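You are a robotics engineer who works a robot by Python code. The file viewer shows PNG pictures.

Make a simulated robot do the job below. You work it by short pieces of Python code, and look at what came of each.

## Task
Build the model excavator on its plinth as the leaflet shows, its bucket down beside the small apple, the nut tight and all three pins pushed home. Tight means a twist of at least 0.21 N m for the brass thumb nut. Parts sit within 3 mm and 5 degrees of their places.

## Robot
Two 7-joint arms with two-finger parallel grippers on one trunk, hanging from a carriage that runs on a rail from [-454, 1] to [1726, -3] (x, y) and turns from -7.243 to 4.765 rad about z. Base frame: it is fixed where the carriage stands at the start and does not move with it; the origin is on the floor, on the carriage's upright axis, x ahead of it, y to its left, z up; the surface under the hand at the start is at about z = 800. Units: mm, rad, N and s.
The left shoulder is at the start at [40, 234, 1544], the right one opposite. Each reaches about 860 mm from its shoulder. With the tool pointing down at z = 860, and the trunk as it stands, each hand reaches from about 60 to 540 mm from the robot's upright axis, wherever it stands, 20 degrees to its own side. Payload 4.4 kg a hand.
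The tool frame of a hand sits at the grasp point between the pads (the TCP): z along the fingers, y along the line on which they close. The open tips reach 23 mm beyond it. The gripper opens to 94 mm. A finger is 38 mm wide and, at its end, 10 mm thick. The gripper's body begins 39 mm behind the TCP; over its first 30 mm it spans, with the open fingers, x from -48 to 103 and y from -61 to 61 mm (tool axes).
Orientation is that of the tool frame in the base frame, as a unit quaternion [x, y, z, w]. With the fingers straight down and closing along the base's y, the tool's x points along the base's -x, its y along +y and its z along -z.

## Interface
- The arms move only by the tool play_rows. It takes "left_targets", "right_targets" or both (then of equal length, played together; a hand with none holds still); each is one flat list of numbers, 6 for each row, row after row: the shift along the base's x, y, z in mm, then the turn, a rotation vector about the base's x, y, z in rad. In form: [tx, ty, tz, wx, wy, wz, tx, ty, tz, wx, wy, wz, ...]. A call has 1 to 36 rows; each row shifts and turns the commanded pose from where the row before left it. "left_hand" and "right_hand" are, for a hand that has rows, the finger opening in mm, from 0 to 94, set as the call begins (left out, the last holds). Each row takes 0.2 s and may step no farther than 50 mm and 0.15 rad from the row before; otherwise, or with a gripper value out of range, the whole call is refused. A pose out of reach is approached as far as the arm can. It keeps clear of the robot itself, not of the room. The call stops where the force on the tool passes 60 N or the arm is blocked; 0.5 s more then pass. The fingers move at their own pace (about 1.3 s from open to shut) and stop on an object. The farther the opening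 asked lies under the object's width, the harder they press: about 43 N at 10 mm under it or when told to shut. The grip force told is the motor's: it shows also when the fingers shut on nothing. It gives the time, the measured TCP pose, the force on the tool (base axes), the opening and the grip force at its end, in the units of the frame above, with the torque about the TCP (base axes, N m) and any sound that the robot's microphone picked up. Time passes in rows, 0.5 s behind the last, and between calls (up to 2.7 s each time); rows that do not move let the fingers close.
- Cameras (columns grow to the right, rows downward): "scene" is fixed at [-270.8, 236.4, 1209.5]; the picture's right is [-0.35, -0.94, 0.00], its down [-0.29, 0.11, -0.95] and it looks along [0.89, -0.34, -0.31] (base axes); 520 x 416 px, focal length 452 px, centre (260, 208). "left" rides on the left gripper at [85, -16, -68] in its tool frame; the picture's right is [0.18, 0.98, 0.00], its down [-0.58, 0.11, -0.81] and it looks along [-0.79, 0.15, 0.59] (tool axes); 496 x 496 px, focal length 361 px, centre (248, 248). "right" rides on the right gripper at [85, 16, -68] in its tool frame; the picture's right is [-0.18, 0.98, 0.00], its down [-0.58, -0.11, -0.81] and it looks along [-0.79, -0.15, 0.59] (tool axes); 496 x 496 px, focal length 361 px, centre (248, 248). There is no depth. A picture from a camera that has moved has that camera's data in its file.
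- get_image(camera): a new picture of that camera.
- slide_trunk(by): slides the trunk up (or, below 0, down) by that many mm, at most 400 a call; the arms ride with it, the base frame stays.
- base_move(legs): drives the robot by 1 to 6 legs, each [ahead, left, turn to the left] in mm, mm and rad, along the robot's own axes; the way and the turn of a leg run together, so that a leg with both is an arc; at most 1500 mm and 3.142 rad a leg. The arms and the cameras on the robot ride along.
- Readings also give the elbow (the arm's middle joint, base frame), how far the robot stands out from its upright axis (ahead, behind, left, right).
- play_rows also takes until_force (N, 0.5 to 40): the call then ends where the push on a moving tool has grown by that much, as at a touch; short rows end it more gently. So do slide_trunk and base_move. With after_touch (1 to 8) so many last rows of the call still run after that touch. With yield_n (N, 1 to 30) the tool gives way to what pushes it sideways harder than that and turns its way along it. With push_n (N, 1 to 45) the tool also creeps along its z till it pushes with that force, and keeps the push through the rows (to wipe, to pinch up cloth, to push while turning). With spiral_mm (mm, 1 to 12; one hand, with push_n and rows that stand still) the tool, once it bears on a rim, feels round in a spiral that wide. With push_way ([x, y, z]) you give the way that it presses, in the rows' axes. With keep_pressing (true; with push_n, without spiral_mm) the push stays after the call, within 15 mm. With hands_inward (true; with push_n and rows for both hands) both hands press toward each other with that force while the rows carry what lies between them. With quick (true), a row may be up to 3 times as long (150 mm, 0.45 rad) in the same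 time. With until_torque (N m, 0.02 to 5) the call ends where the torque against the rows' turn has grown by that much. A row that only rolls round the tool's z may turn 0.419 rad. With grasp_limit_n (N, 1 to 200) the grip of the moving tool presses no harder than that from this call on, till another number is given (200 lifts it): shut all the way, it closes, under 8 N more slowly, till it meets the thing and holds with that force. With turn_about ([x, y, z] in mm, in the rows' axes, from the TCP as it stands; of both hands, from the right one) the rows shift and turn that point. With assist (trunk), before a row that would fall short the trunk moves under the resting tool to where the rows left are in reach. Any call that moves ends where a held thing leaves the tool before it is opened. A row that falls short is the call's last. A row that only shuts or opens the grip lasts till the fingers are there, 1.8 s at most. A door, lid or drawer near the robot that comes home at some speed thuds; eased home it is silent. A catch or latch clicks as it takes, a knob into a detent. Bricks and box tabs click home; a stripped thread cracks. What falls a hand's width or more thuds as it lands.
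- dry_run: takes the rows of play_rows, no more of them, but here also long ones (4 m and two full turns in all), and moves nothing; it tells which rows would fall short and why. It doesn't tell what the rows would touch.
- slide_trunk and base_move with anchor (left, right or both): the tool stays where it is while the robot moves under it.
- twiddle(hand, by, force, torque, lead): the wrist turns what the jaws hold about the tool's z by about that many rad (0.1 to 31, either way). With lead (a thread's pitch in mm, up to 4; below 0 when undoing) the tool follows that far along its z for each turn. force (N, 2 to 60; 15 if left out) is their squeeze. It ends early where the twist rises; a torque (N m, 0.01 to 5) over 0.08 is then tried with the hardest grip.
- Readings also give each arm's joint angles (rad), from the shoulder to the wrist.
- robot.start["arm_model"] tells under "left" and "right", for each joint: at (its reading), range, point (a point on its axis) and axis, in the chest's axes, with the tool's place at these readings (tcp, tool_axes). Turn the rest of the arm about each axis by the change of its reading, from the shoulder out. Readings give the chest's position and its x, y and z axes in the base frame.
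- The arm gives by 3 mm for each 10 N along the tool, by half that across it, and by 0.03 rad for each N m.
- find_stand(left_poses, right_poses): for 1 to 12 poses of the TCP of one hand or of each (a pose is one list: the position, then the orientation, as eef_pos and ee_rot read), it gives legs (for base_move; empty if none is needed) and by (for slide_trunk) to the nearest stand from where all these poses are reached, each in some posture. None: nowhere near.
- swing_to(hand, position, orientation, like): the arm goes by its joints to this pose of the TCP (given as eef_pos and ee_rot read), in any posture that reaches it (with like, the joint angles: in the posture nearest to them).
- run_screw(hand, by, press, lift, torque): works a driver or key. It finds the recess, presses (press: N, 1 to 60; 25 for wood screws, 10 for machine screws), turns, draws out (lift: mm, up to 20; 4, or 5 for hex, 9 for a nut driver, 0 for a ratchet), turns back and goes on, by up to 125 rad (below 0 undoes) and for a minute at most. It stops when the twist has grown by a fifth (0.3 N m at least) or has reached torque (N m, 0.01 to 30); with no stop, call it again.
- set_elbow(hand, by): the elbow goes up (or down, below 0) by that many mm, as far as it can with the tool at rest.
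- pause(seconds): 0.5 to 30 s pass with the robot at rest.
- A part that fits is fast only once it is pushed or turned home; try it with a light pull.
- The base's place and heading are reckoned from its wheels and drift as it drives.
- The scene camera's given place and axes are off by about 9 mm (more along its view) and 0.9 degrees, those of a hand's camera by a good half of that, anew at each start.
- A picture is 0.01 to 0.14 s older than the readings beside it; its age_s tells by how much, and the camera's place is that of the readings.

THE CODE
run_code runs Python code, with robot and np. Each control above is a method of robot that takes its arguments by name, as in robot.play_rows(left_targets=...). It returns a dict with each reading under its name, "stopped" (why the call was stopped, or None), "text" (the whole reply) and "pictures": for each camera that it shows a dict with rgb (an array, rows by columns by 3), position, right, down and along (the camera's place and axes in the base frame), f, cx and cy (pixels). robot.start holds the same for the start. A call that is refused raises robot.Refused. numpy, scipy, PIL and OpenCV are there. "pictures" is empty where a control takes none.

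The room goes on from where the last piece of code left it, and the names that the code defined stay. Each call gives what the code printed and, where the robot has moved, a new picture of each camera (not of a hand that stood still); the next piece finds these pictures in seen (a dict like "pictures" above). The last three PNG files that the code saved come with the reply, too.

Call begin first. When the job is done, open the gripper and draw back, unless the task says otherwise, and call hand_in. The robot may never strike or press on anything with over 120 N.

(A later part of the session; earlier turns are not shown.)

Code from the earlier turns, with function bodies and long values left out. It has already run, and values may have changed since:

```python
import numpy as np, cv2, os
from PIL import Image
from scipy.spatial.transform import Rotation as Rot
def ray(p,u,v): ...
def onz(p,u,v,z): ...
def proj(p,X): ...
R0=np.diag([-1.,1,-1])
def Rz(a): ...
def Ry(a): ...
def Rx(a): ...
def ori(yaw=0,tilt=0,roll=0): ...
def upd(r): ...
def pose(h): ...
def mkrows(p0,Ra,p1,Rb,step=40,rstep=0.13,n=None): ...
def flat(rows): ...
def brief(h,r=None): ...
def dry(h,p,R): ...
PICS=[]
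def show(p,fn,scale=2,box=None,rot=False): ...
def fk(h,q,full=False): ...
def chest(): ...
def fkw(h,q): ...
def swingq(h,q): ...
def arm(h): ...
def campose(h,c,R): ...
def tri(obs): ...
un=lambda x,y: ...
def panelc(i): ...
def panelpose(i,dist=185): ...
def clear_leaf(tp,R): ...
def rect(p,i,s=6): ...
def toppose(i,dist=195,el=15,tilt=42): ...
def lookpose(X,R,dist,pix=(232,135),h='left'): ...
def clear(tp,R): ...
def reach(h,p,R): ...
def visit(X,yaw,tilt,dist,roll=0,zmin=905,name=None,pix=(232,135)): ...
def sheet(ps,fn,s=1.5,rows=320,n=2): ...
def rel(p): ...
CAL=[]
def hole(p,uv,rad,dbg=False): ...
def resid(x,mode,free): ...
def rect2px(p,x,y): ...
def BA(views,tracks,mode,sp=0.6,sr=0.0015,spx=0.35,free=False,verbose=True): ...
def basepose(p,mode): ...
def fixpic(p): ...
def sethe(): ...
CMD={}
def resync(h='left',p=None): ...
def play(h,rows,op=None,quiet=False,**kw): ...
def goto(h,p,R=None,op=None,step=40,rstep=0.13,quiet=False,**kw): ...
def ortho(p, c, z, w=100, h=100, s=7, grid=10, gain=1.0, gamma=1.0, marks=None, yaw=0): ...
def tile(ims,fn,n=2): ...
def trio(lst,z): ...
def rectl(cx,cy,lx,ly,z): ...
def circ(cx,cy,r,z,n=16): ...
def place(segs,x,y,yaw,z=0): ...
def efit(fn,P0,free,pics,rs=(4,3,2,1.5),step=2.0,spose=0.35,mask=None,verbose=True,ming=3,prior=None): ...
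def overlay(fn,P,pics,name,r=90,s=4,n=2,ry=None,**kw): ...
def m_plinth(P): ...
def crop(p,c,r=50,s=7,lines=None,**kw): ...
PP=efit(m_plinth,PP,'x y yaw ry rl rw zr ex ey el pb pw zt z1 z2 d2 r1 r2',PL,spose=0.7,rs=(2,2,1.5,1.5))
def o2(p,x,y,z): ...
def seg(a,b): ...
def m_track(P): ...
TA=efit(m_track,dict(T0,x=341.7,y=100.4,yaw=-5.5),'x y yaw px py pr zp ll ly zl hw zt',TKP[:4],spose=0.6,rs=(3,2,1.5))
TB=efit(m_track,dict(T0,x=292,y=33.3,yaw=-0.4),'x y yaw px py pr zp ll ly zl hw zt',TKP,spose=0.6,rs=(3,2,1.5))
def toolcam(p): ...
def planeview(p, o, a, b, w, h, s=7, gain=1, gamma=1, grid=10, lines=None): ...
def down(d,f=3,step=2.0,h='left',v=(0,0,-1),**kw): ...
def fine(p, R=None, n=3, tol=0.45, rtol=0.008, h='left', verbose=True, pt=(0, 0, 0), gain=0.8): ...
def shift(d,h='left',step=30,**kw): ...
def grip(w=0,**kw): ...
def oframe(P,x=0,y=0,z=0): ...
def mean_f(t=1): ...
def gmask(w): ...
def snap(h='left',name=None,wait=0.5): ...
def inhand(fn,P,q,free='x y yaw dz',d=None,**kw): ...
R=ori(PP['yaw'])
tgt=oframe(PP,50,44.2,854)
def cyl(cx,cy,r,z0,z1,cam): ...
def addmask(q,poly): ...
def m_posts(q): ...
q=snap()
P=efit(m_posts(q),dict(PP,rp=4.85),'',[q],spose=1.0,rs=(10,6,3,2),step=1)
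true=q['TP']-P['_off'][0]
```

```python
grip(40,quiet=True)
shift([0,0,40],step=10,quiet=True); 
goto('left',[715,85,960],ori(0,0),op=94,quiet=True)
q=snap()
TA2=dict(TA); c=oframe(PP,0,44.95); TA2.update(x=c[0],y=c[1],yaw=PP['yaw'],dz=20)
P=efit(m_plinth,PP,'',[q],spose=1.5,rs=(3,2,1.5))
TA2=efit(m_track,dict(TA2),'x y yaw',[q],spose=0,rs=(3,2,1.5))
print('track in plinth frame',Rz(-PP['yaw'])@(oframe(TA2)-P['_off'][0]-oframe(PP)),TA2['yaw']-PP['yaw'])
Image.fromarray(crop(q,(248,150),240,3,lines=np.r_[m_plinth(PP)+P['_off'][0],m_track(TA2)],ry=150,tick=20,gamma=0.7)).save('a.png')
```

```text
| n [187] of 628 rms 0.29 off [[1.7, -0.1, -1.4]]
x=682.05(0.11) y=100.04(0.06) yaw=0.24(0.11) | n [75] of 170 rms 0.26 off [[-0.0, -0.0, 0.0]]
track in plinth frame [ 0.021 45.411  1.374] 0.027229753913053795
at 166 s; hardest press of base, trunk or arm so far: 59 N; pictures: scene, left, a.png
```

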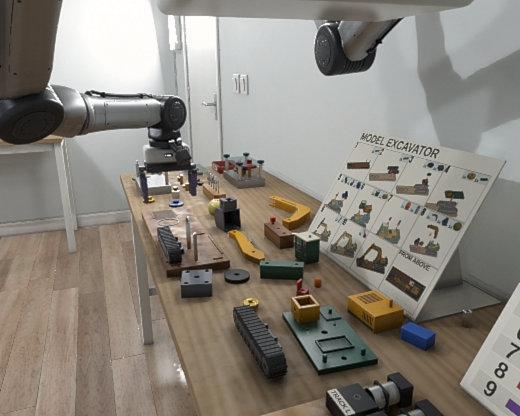

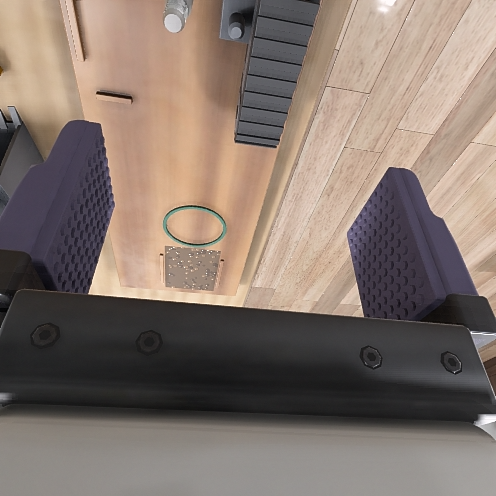

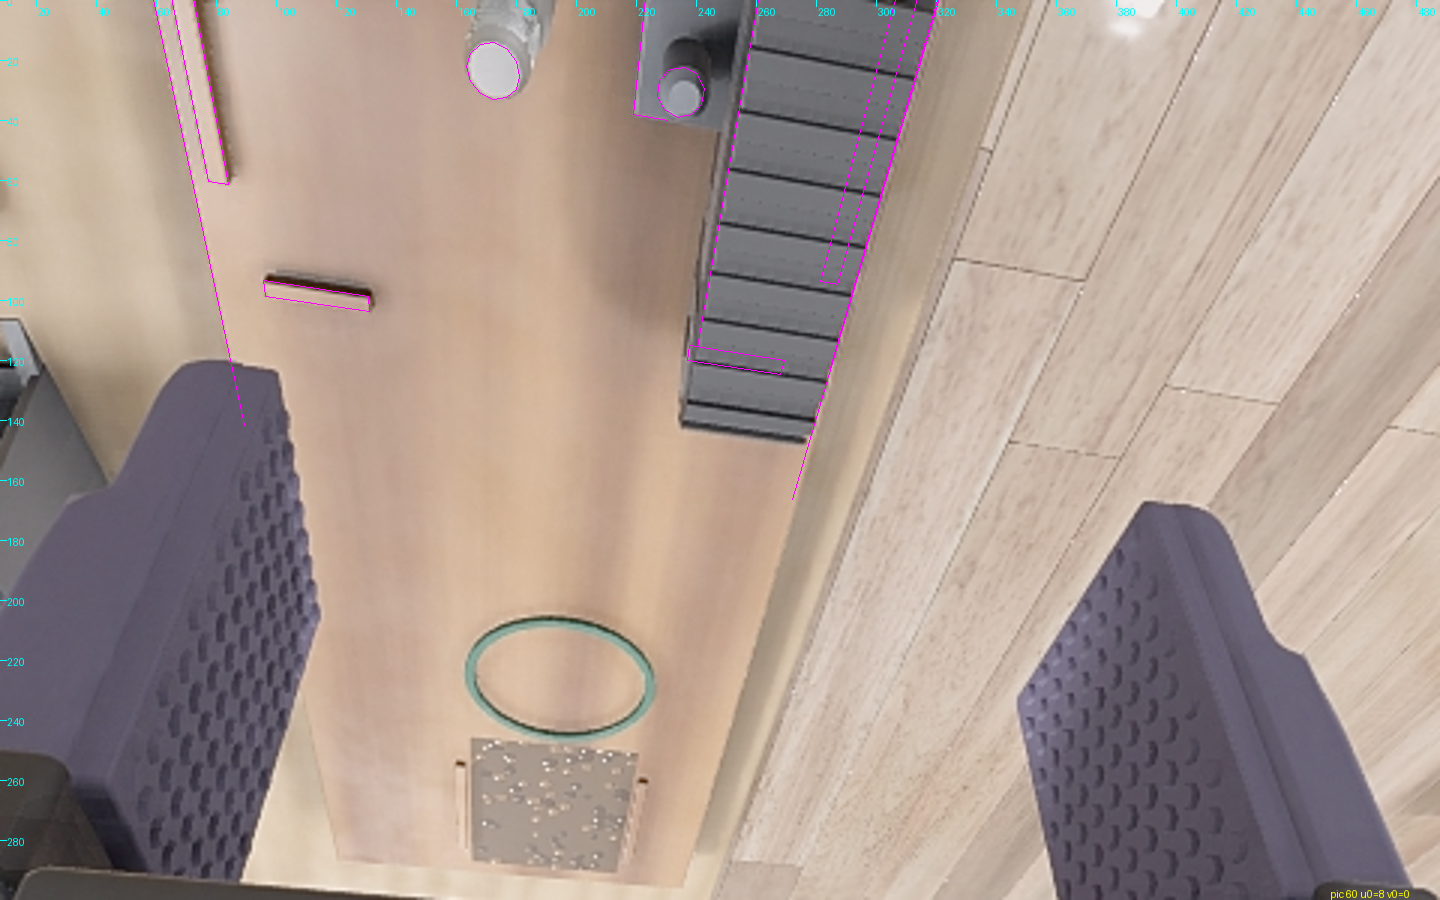

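```python
def relpose(fn,P,q,free='',rs=(8,5,3,2),spose=1.2,**kw):
    # true tool position as seen from a known object
    Q=efit(fn,P,free,[q],spose=spose,rs=rs,**kw); return q['TP']-Q['_off'][0],Q
g=oframe(TB,50,0,833); R=ori(TB['yaw'])
goto('left',[g[0],g[1],950],R,op=46,quiet=True)
goto('left',g+[0,0,32],R,step=20,quiet=True)
q=snap(); t,Q=relpose(m_track,TB,q); print(q['TP'],t,g)
e=g-t; e[2]=0; shift(e,quiet=True)
r=shift([0,0,-32],step=8,until_force=5)
if not r['stopped']:
    grip(0); q1=snap()
    shift([0,0,50],step=15,quiet=True); mean_f(); q=snap()
    P2=inhand(m_track,dict(TB,dz=q['TP'][2]-q1['TP'][2]-1),q,rs=(8,5,3,2))
    print('in tool',q['TR'].T@(oframe(P2,0,0,800+P2['dz'])-q['TP']),q1['TP'])
    Image.fromarray(crop(q,(248,150),240,3,lines=m_track(P2),ry=150,tick=20,gamma=0.7)).save('a.png')
```

```text
| n [75] of 169 rms 0.45 off [[0.1, -0.5, -2.6]]
[343.299  32.514 863.125] [343.194  33.055 865.708] [342.273  32.997 833.   ]
left p [342.2  30.7 832.7] yaw -0.3 z [ 0.002  0.004 -1.   ] F [-0.5, -0.1, 0.9] T [0.01, 0.01, -0.02] w 45.6 gf 0.0 | stop: None 
left p [342.1  30.8 832.7] yaw -0.3 z [ 0.002  0.004 -1.   ] F [-0.4, 0.3, -0.5] T [-0.05, 0.0, -0.03] w 25.4 gf 42.9 | stop: None 
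meanF [0.06, 0.1, -1.23] T [0.01, -0.04, 0.02] w 25.4 gf 43.0
x=290.66(0.13) y=34.67(0.02) yaw=-0.45(0.09) dz=49.00(0.09) | n [47] of 169 rms 0.28 off [[-0.0, -0.0, -0.0]]
in tool [49.697 -0.094 33.025] [342.154  31.285 832.074]
at 177 s; hardest press of base, trunk or arm so far: 59 N; pictures: scene, left, a.png
```

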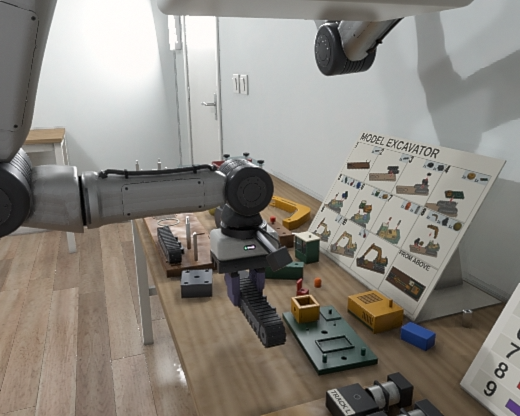

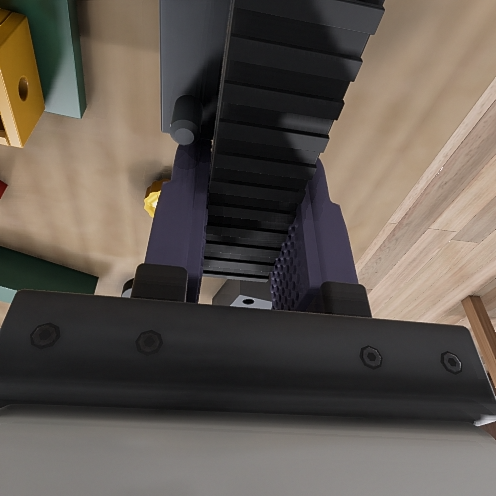

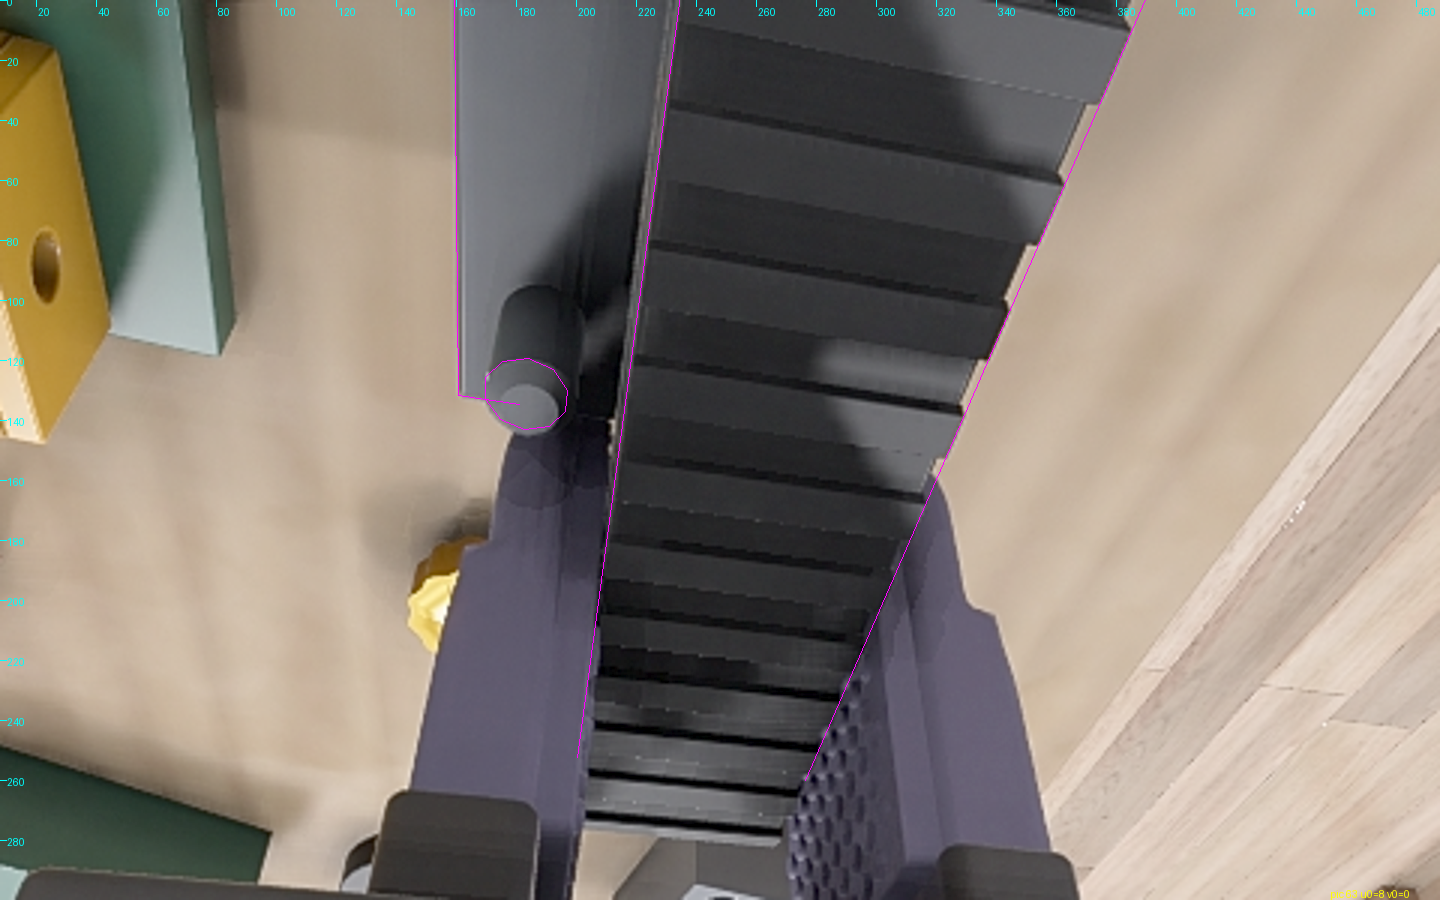

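```python
goto('left',[360,33,955],ori(0),step=25,quiet=True)
goto('left',[480,15,955],ori(-90),quiet=True)
R=ori(PP['yaw']-180); tgt=oframe(PP,-50.1,-44.6,852.6)
goto('left',[560,10,955],ori(-170),quiet=True); arm('left')
goto('left',[tgt[0],tgt[1],955],R,quiet=True)
goto('left',tgt+[0,0,30],R,step=20,quiet=True)
goto('left',tgt+[0,0,9],R,step=7,quiet=True)
q=snap(); print(q['TP'],tgt,q['err']); arm('left')
def m_posts2(q):
    def fn(P):
        c=oframe(P); s=cyl(c[0],c[1],4.85,835,875,q['position'])
        c=oframe(P,-P['d2']); s+=cyl(c[0],c[1],P['rp2'],835,875,q['position'])
        s+=list(place(circ(0,0,P['r1'],P['z1'],12)+circ(-P['d2'],0,P['r2'],P['z2'],12),P['x'],P['y'],P['yaw']))
        return s
    return fn
PP['rp2']=3.9
Image.fromarray(crop(q,(248,150),240,3,lines=m_posts2(q)(PP),ry=150,tick=20,gamma=0.7)).save('a.png')
```

```text
left q [1.154, 0.255, -2.009, 1.765, 1.025, -1.166, -1.25] elbow [572.5, 305.0, 1259.8] out [697.0, 94.0, 370.0, 319.0] base [203.4, -0.7, 0.001] chest [203.1, -0.6, 1422.4]
[630.725   9.639 861.002] [630.593   9.894 852.6  ] [ 0.132 -0.255 -0.598 -2.654  1.066  2.009]
left q [1.049, 0.136, -2.051, 1.274, 1.143, -0.946, -1.728] elbow [559.5, 258.7, 1225.1] out [697.0, 94.0, 338.0, 319.0] base [203.4, -0.7, 0.001] chest [204.0, 0.1, 1423.6]
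at 187 s; hardest press of base, trunk or arm so far: 59 N; pictures: scene, left, a.png
```

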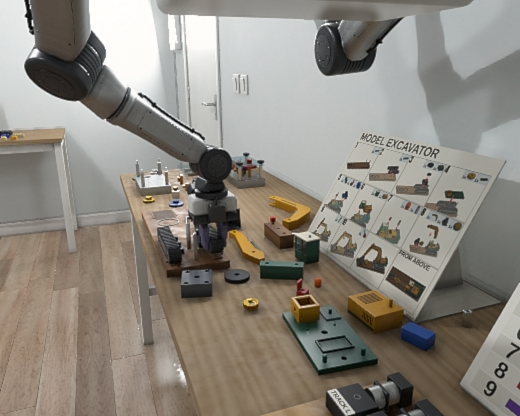

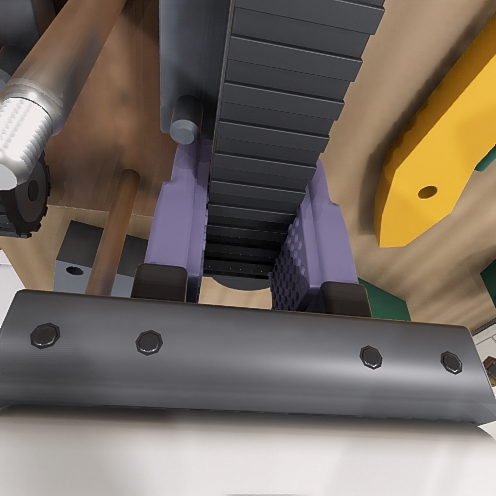

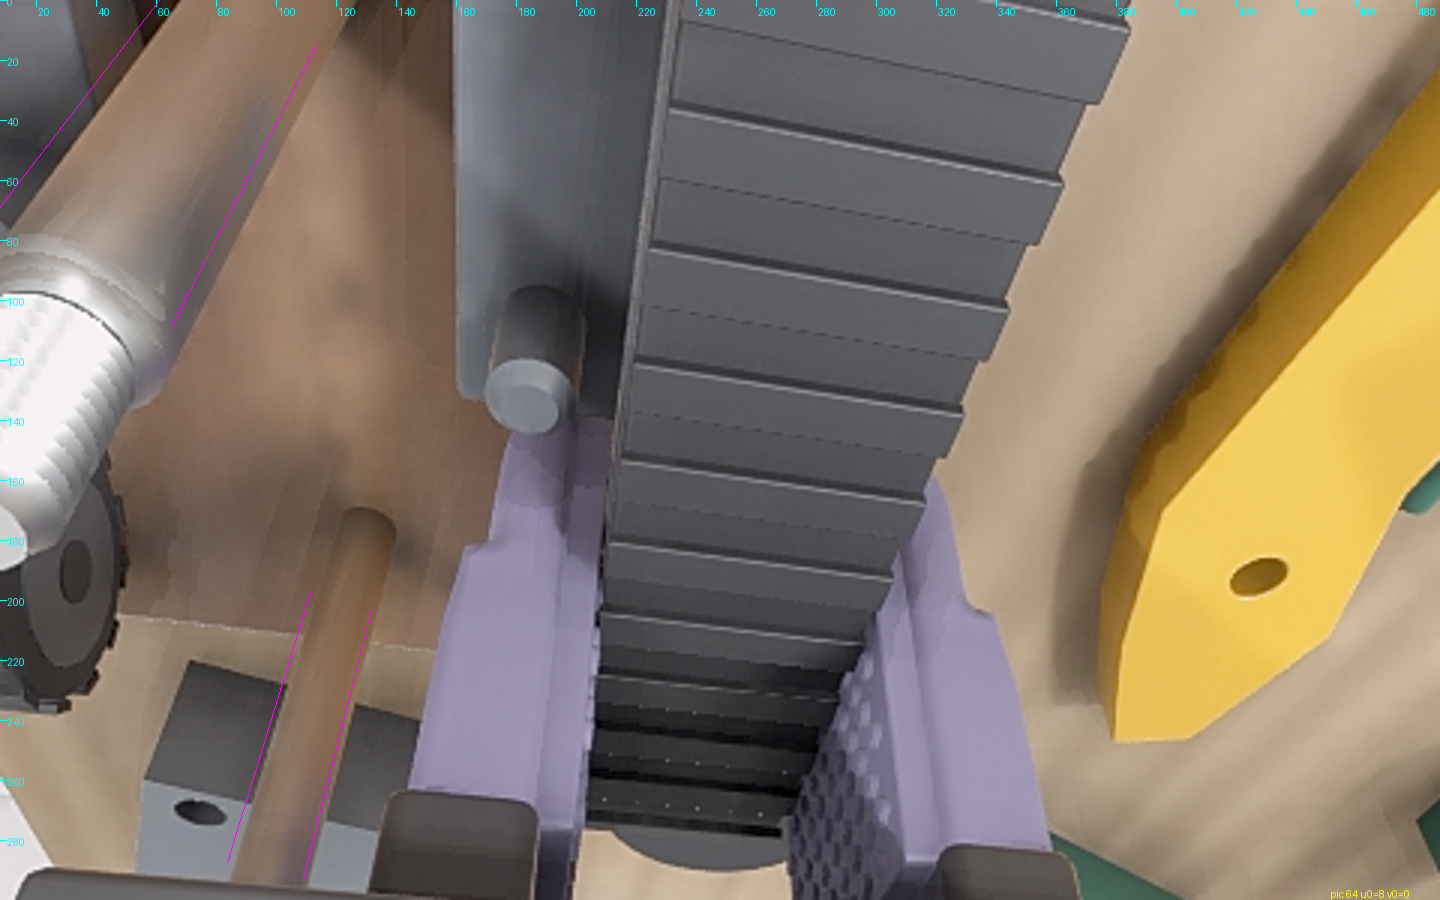

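```python
addmask(q,[(155,0),(496,0),(496,300),(155,300)])
t,Q=relpose(m_posts2(q),PP,q,'rp2',rs=(12,8,4,2),step=1); print(t,tgt)
e=tgt-t; e[2]=0; shift(e,quiet=True)
r=down(14,2.5,step=1)
q=snap(); addmask(q,[(155,0),(496,0),(496,300),(155,300)]); mean_f()
t,Q=relpose(m_posts2(q),Q,q,'',rs=(12,8,4,2),step=1); print(q['TP'],t,tgt,np.degrees(Rot.from_matrix(q['TR']@R.T).as_rotvec()))
Image.fromarray(crop(q,(248,150),240,3,lines=np.array(m_posts2(q)(Q))+Q['_off'][0],ry=150,tick=20,gamma=0.7)).save('a.png')
```

```text
rp2=3.93(0.02) | n [143] of 176 rms 0.30 off [[-0.8, -0.5, -1.6]]
[631.544  10.157 862.568] [630.593   9.894 852.6  ]
left p [628.8   7.8 851.8] yaw -179.7 z [-0.002 -0.002 -1.   ] F [-0.5, 1.2, 0.3] T [0.02, -0.13, 0.01] w 25.4 gf 43.2 | stop: stopped in row 13 (left hand): the force on the tool changed by as much as was asked; the commanded pose now lies on the row's line, as far along as the tool got 
   !! ["stopped in row 13 (left hand): the force on the tool changed by as much as was asked; the commanded pose now lies on the row's line, as far along as the tool got"]
meanF [0.5, -0.2, -0.19] T [0.0, 0.08, 0.02] w 25.4 gf 42.9
 | n [126] of 176 rms 0.31 off [[-1.4, -1.3, -0.0]]
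[628.804   8.257 851.948] [630.17    9.546 851.948] [630.593   9.894 852.6  ] [-0.084  0.072  0.091]
at 192 s; hardest press of base, trunk or arm so far: 59 N; pictures: scene, left, a.png
```

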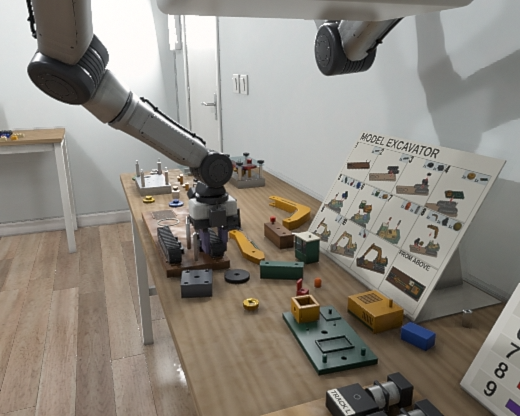

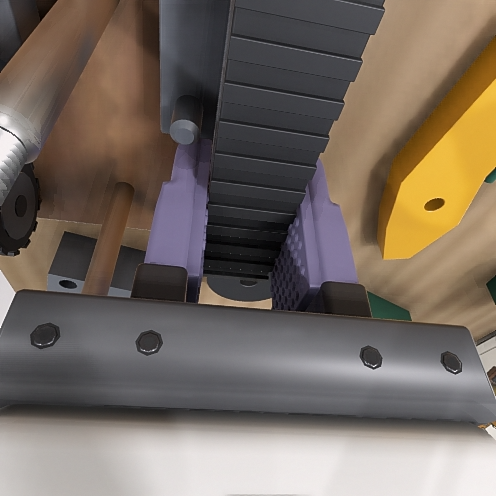

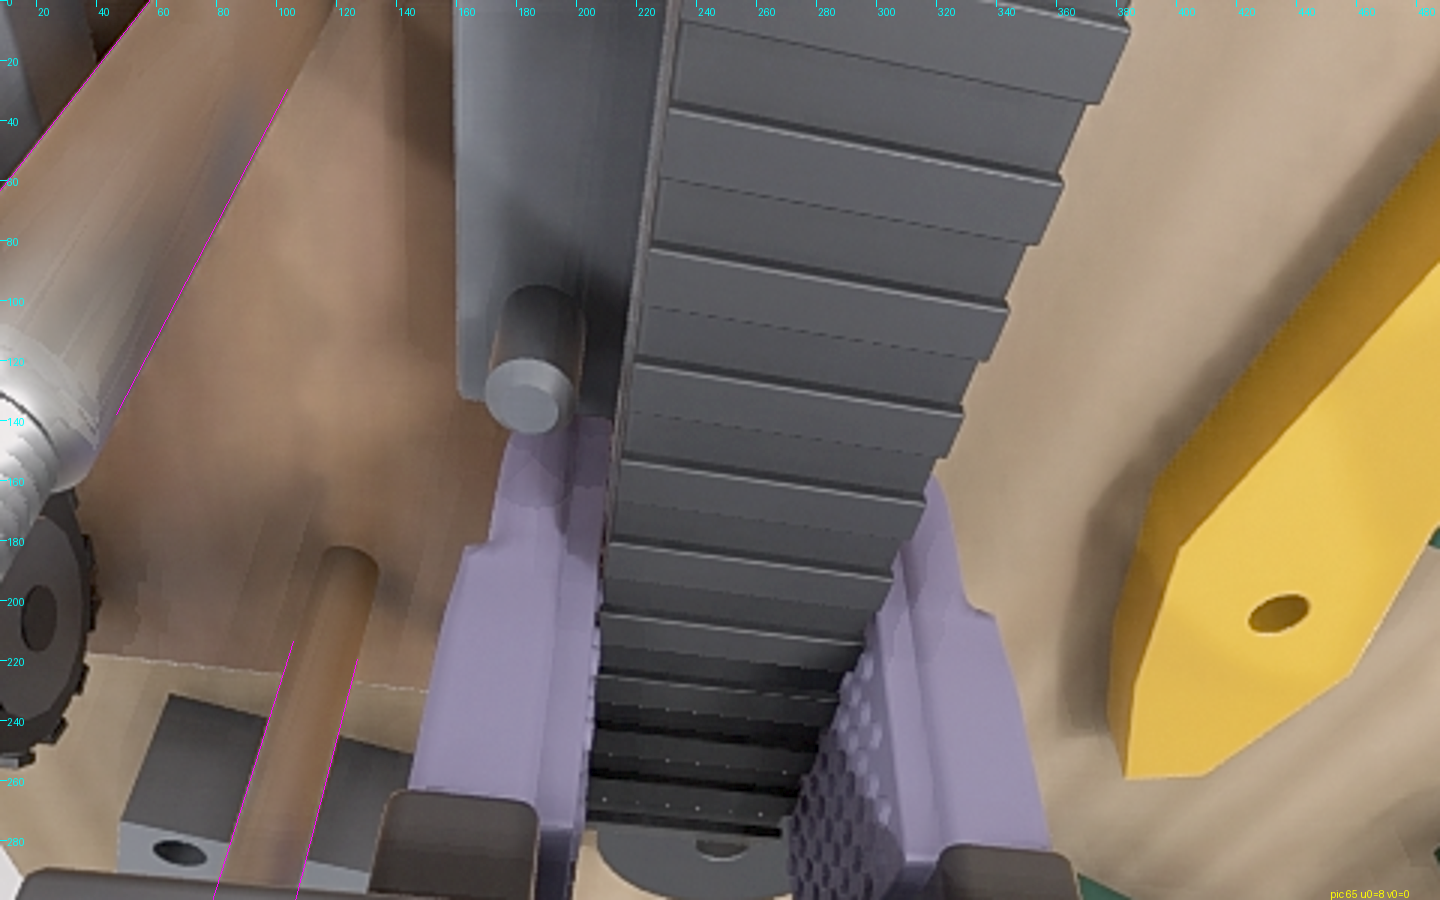

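```python
grip(36,quiet=True)
shift([0,0,45],step=10,quiet=True); shift([0,0,60],op=94,quiet=True)
goto('left',[640,20,970],ori(-90,-10),quiet=True)
q=visit((680,55,850),-90,-25,200,zmin=910)
def m_pegs(P):
    s=circ(0,0,P['r1'],P['z1'],12)
    for k,(sx,sy) in enumerate([(1,1),(-1,1),(-1,-1),(1,-1)]): s+=circ(P['x%d'%k],P['y%d'%k],P['pr'],P['zp'],10)
    return place(s,P['x'],P['y'],P['yaw'])
G0=dict(PP,pr=2.4,zp=847.2)
for k,(sx,sy) in enumerate([(1,1),(-1,1),(-1,-1),(1,-1)]): G0['x%d'%k]=18.9*sx; G0['y%d'%k]=23.85*sy
t,Q=relpose(m_plinth,PP,q,rs=(3,2,1.5))
q2=dict(q); q2['position']=q['position']-Q['_off'][0]
G=efit(m_pegs,G0,'x0 y0 x1 y1 x2 y2 x3 y3 pr',[q2],spose=0,rs=(2,1.5,1),step=1)
Image.fromarray(crop(q2,(680,55,850),130,5,lines=m_pegs(G),ry=110,tick=20,gamma=0.7)).save('a.png')
```

```text
pic 66 (680, 55, 850) -90 -25 {'leaf': 249, 'wall': 357, 'z': 913} q [1.1, 0.094, -1.878, 1.216, 1.086, -1.529, -0.257]
 | n [230] of 628 rms 0.28 off [[-0.4, -0.6, 0.5]]
x0=19.12(0.11) y0=23.99(0.10) x1=-18.42(0.10) y1=23.90(0.10) x2=-18.07(0.18) y2=-24.09(0.17) x3=18.89(0.16) y3=-23.93(0.20) pr=2.57(0.05) | n [43] of 52 rms 0.21 off [[-0.0, 0.0, -0.0]]
at 201 s; hardest press of base, trunk or arm so far: 59 N; pictures: scene, left, a.png
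```

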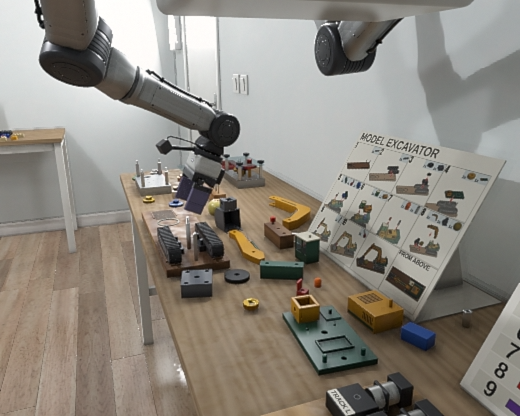

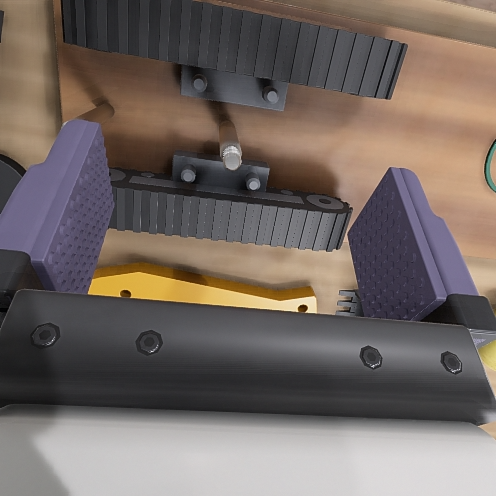

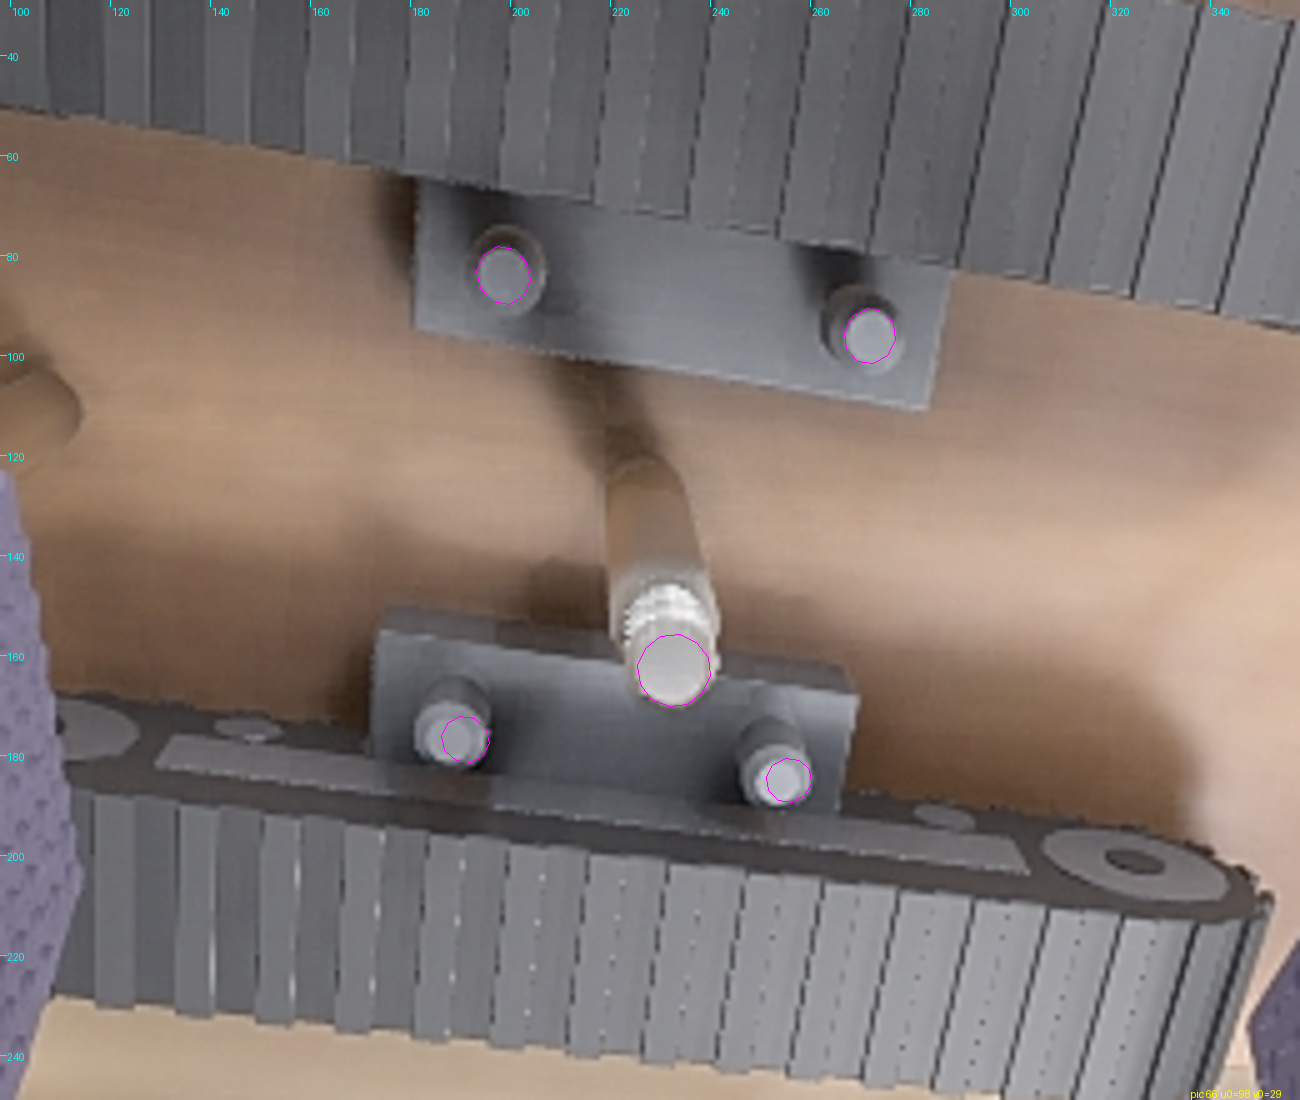

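```python
def m_body(P):
    s=rectl(0,0,P['lx'],P['ly'],P['zt'])+circ(0,0,P['rc'],P['zt'],12)
    for sx in(-1,1):
        for sy in(-1,1): s+=circ(sx*P['hx'],sy*P['hy'],P['rh'],P['zt'],10)
    return place(s,P['x'],P['y'],P['yaw'],P.get('dz',0))
CB=efit(m_body,dict(x=514,y=74.2,yaw=75.4,lx=58,ly=62,zt=828.1,rc=5.1,hx=18.9,hy=23.85,rh=4.1),'x y yaw lx ly zt rc hx hy rh',CAL[:7]+[PICS[16]],spose=0.6,rs=(4,3,2,1.5))
overlay(m_body,CB,CAL[:4],'a.png',r=90,ry=80,s=4,gamma=0.7)
def m_ring(P): return place(circ(0,0,P['ro'],P['zt'],32)+circ(0,0,P['ri'],P['zt'],12),P['x'],P['y'],0,P.get('dz',0))
RG=efit(m_ring,dict(x=532.6,y=-11.6,ro=25,ri=5.1,zt=810),'x y ro ri zt',CAL,spose=0.6); RG['yaw']=0
overlay(m_ring,RG,CAL[:4],'b.png',r=60,s=4,gamma=0.7,n=4)
```

```text
x=513.92(0.23) y=74.11(0.22) yaw=75.04(0.03) lx=57.43(0.11) ly=61.45(0.11) zt=828.24(0.44) rc=5.24(0.03) hx=18.84(0.04) hy=23.79(0.05) rh=4.34(0.02) | n [170, 170, 170, 170, 138, 170, 120, 169] of 170 rms 0.15 off [[0.3, 0.0, 0.3], [-0.2, -0.3, -0.5], [0.1, 0.2, 0.8], [-0.5, 0.9, -0.5], [-0.1, -0.2, 0.4], [0.5, -0.3, -0.4], [0.1, -0.4, -0.2], [-0.1, 0.1, 0.1]]
x=532.51(0.23) y=-11.58(0.23) ro=25.63(0.05) ri=5.48(0.03) zt=810.00(0.48) | n [76, 76, 76, 76, 76, 76, 76, 74, 76] of 76 rms 0.22 off [[0.1, -0.2, 0.1], [-0.3, -0.3, -0.3], [0.4, 0.5, 0.1], [-0.7, 0.8, -0.1], [-0.0, -0.3, 0.3], [0.4, -0.0, -0.3], [0.2, -0.3, 0.1], [0.3, -0.2, -0.0], [-0.3, 0.1, 0.1]]
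at 201 s; hardest press of base, trunk or arm so far: 59 N; pictures: a.png, b.png
```

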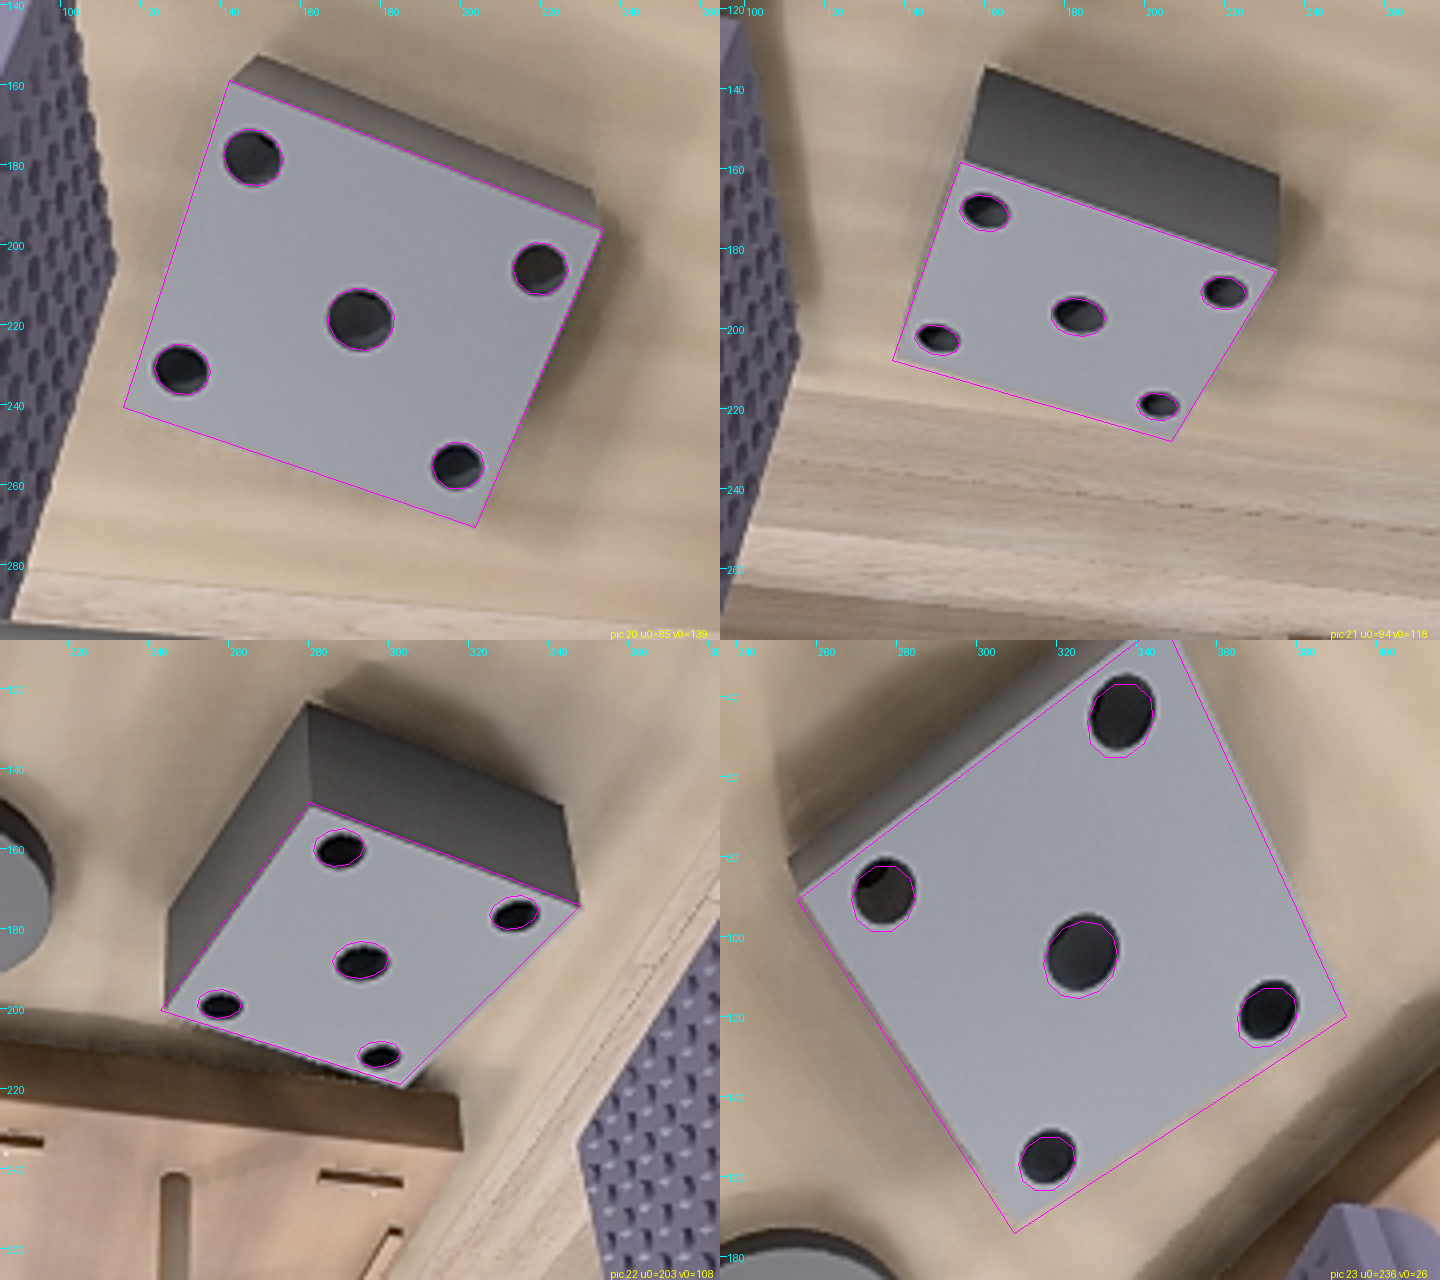

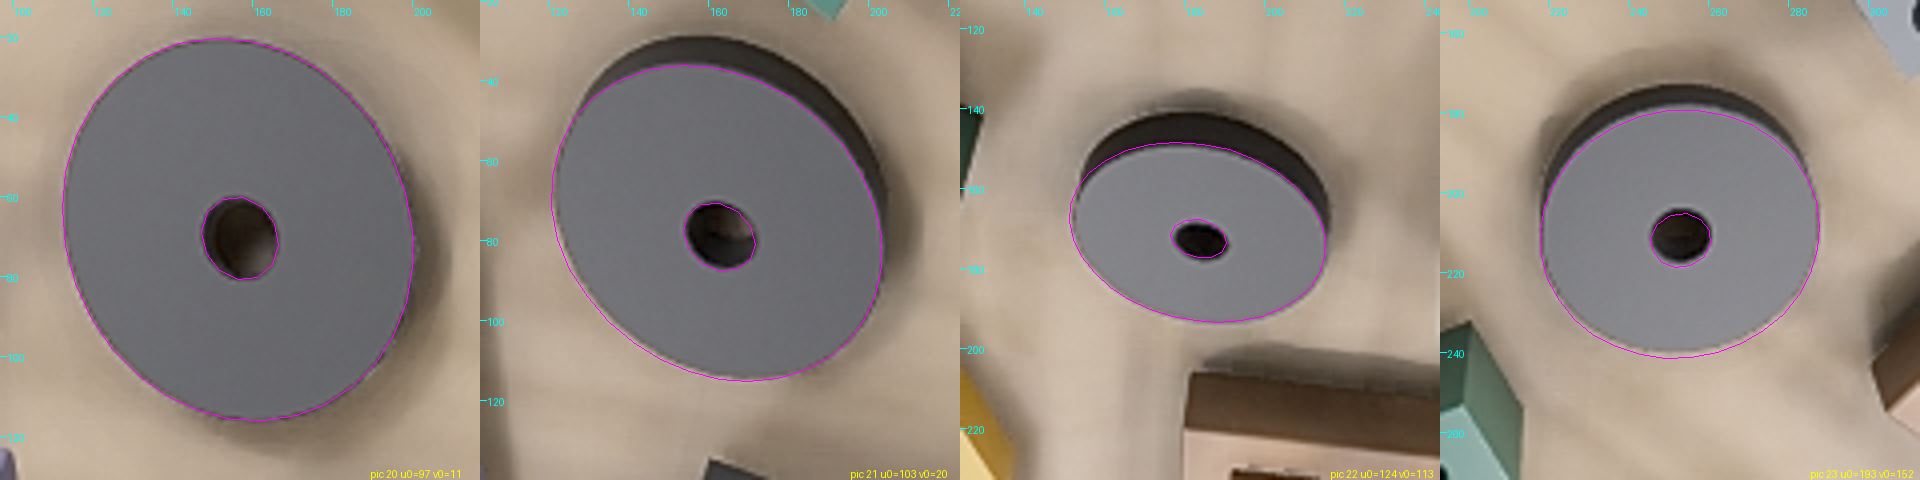

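```python
def look(q,lines,fn='a.png',gamma=0.7):
    Image.fromarray(crop(q,(248,150),240,3,lines=lines,ry=150,tick=20,gamma=gamma)).save(fn)
def approach(fn,P,g,R,op,zsafe=950,h1=32,rs=(8,5,3,2)):
    c=CMD['left'][0]
    if c[2]<zsafe-1: goto('left',[c[0],c[1],zsafe],quiet=True,step=25)
    goto('left',[g[0],g[1],max(zsafe,g[2]+h1)],R,op=op,quiet=True)
    goto('left',g+[0,0,h1],R,step=20,quiet=True)
    q=snap(); t,Q=relpose(fn,P,q,rs=rs); print('hover',q['TP'],t,g)
    look(q,np.array(fn(Q))+Q['_off'][0]); return q,t
def intool(fn,P,q,z0,free='x y yaw dz',rs=(8,5,3,2),**kw):
    # z0: tool pose (p,R) at which the thing lay as P says
    d=q['TP']-z0; Q=dict(P,x=P['x']+d[0],y=P['y']+d[1],dz=P.get('dz',0)+d[2])
    Q=efit(fn,Q,free,[q],spose=0,rs=rs,**kw)
    H=(q['TR'].T@(oframe(Q,0,0,800+Q['dz'])-q['TP']),q['TR'].T@Rz(Q['yaw']))
    print('in tool',H[0],'rot',np.degrees(Rot.from_matrix(R0.T@H[1].T).as_rotvec())); look(q,fn(Q)); return H,Q
g=oframe(CB,0,0,832); R=ori(CB['yaw']-90)
q,t=approach(m_body,CB,g,R,76)
e=g-t; e[2]=0; shift(e,quiet=True)
r=shift([0,0,-32],step=8,until_force=5)
if not r['stopped']:
    q=snap(); t,Q=relpose(m_body,CB,q); print(t,g)
    grip(0)
    shift([0,0,50],step=15,quiet=True); mean_f(); q=snap()
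    HB,Q=intool(m_body,CB,q,np.array([g[0],g[1],t[2]]))
```

```text
| n [168] of 168 rms 0.18 off [[1.2, 0.6, -0.5]]
hover [514.195  75.543 864.113] [513.013  74.895 864.639] [513.916  74.11  832.   ]
left p [516.9  73.3 832.4] yaw -14.9 z [-0.001 -0.004 -1.   ] F [-0.3, 0.3, -0.1] T [-0.01, 0.01, 0.02] w 76.1 gf 0.0 | stop: None 
 | n [150] of 168 rms 0.24 off [[1.4, -0.1, -0.6]]
[515.591  74.111 832.959] [513.916  74.11  832.   ]
left p [517.2  73.5 831.9] yaw -14.9 z [-0.001 -0.004 -1.   ] F [-0.2, 0.5, 0.6] T [0.0, 0.04, 0.0] w 57.1 gf 42.5 | stop: None 
meanF [0.11, 0.1, -0.2] T [-0.02, 0.01, -0.01] w 57.1 gf 43.0
x=515.05(0.07) y=73.82(0.04) yaw=75.16(0.07) dz=49.80(0.07) | n [97] of 168 rms 0.22 off [[-0.0, -0.0, -0.0]]
in tool [ 1.628  0.109 32.44 ] rot [ 0.191  0.167 90.062]
at 213 s; hardest press of base, trunk or arm so far: 59 N; pictures: scene, left, a.png
```

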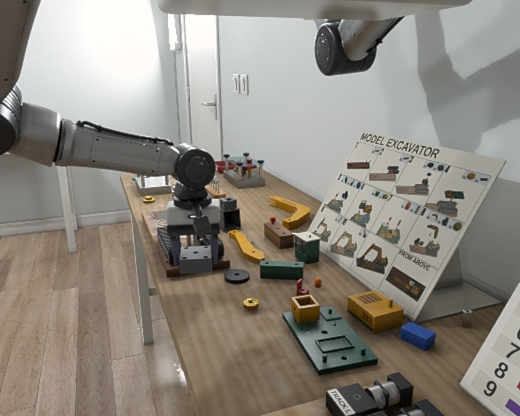

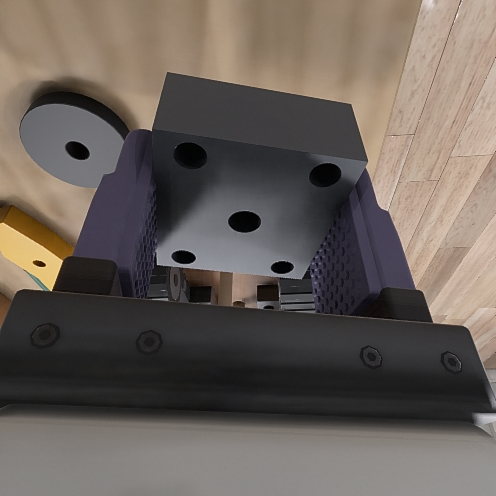

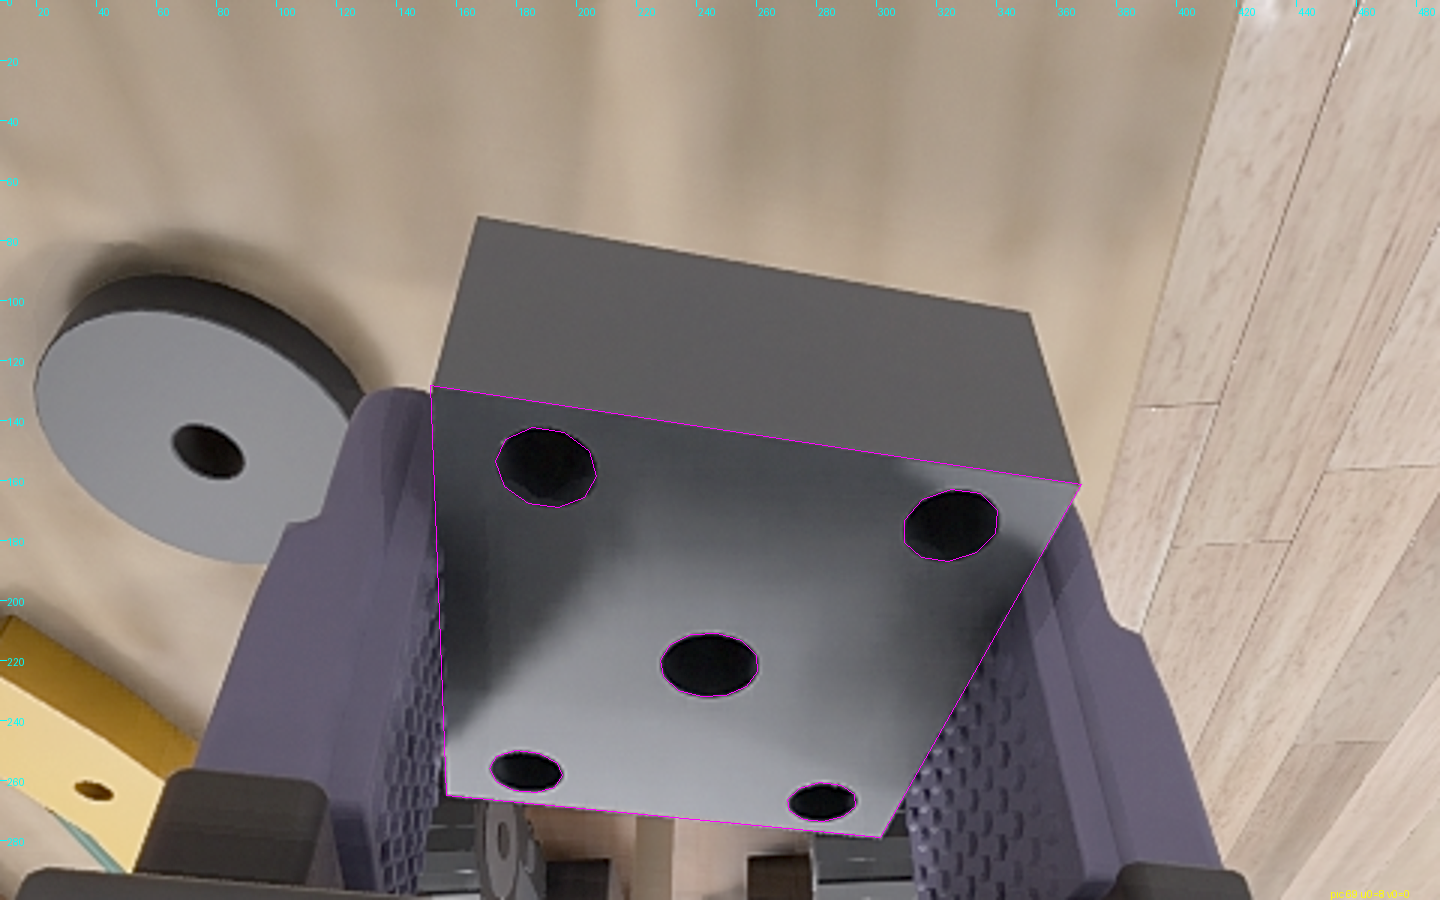

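```python
def toolpose(H,p,yaw):
    # tool pose which puts the held thing's origin at p with that yaw; the tool is kept upright
    Rr=Rz(yaw)@H[1].T; y=np.degrees(np.arctan2(-Rr[0,1],Rr[1,1])); R=ori(y)
    return np.array(p,float)-R@H[0],R
def maskheld(q,H,box,pad=3):
    (x0,x1),(y0,y1),(z0,z1)=box
    P=np.array([[x,y,z] for x in(x0,x1) for y in(y0,y1) for z in(z0,z1)],float)@H[1].T+H[0]
    M=np.zeros((496,496),np.uint8); cv2.fillConvexPoly(M,cv2.convexHull(proj(toolcam(q),P).astype(np.int32)),1)
    q['mask']=q['mask']|cv2.dilate(M,np.ones((2*pad+1,2*pad+1),np.uint8))
tgt,R=toolpose(HB,oframe(PP,0,0,901.8),PP['yaw']); print(tgt)
goto('left',[520,70,965],step=25,quiet=True)
goto('left',[tgt[0],tgt[1],965],R,quiet=True)
goto('left',tgt,R,step=10,quiet=True)
def m_sc1(q):
    def fn(P):
        c=oframe(P); s=cyl(c[0],c[1],4.85,825,875,q['position'])
        c=oframe(P,-P['d2']); s+=cyl(c[0],c[1],3.93,850,878,q['position'])
        l=circ(0,0,P['r1'],P['z1'],12)+circ(-P['d2'],0,P['r2'],P['z2'],12)
        for k in range(4): l+=circ(G['x%d'%k],G['y%d'%k],2.57,847.2,10)
        return s+list(place(l,P['x'],P['y'],P['yaw']))
    return fn
BB=((-29,29),(-31,31),(0,28.3))
q=snap(); maskheld(q,HB,BB)
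t,Q=relpose(m_sc1(q),PP,q,rs=(8,5,3,2),step=1); print(q['TP'],t,tgt,q['err'])
look(q,np.array(m_sc1(q)(Q))+Q['_off'][0])
```

```text
[680.422  53.051 934.24 ]
 | n [106] of 212 rms 0.28 off [[0.3, -0.5, 0.0]]
[682.369  54.722 934.956] [682.087  55.233 934.948] [680.422  53.051 934.24 ] [ 1.947  1.671  0.716 -4.677 -1.89  -0.354]
at 219 s; hardest press of base, trunk or arm so far: 59 N; pictures: scene, left, a.png
```

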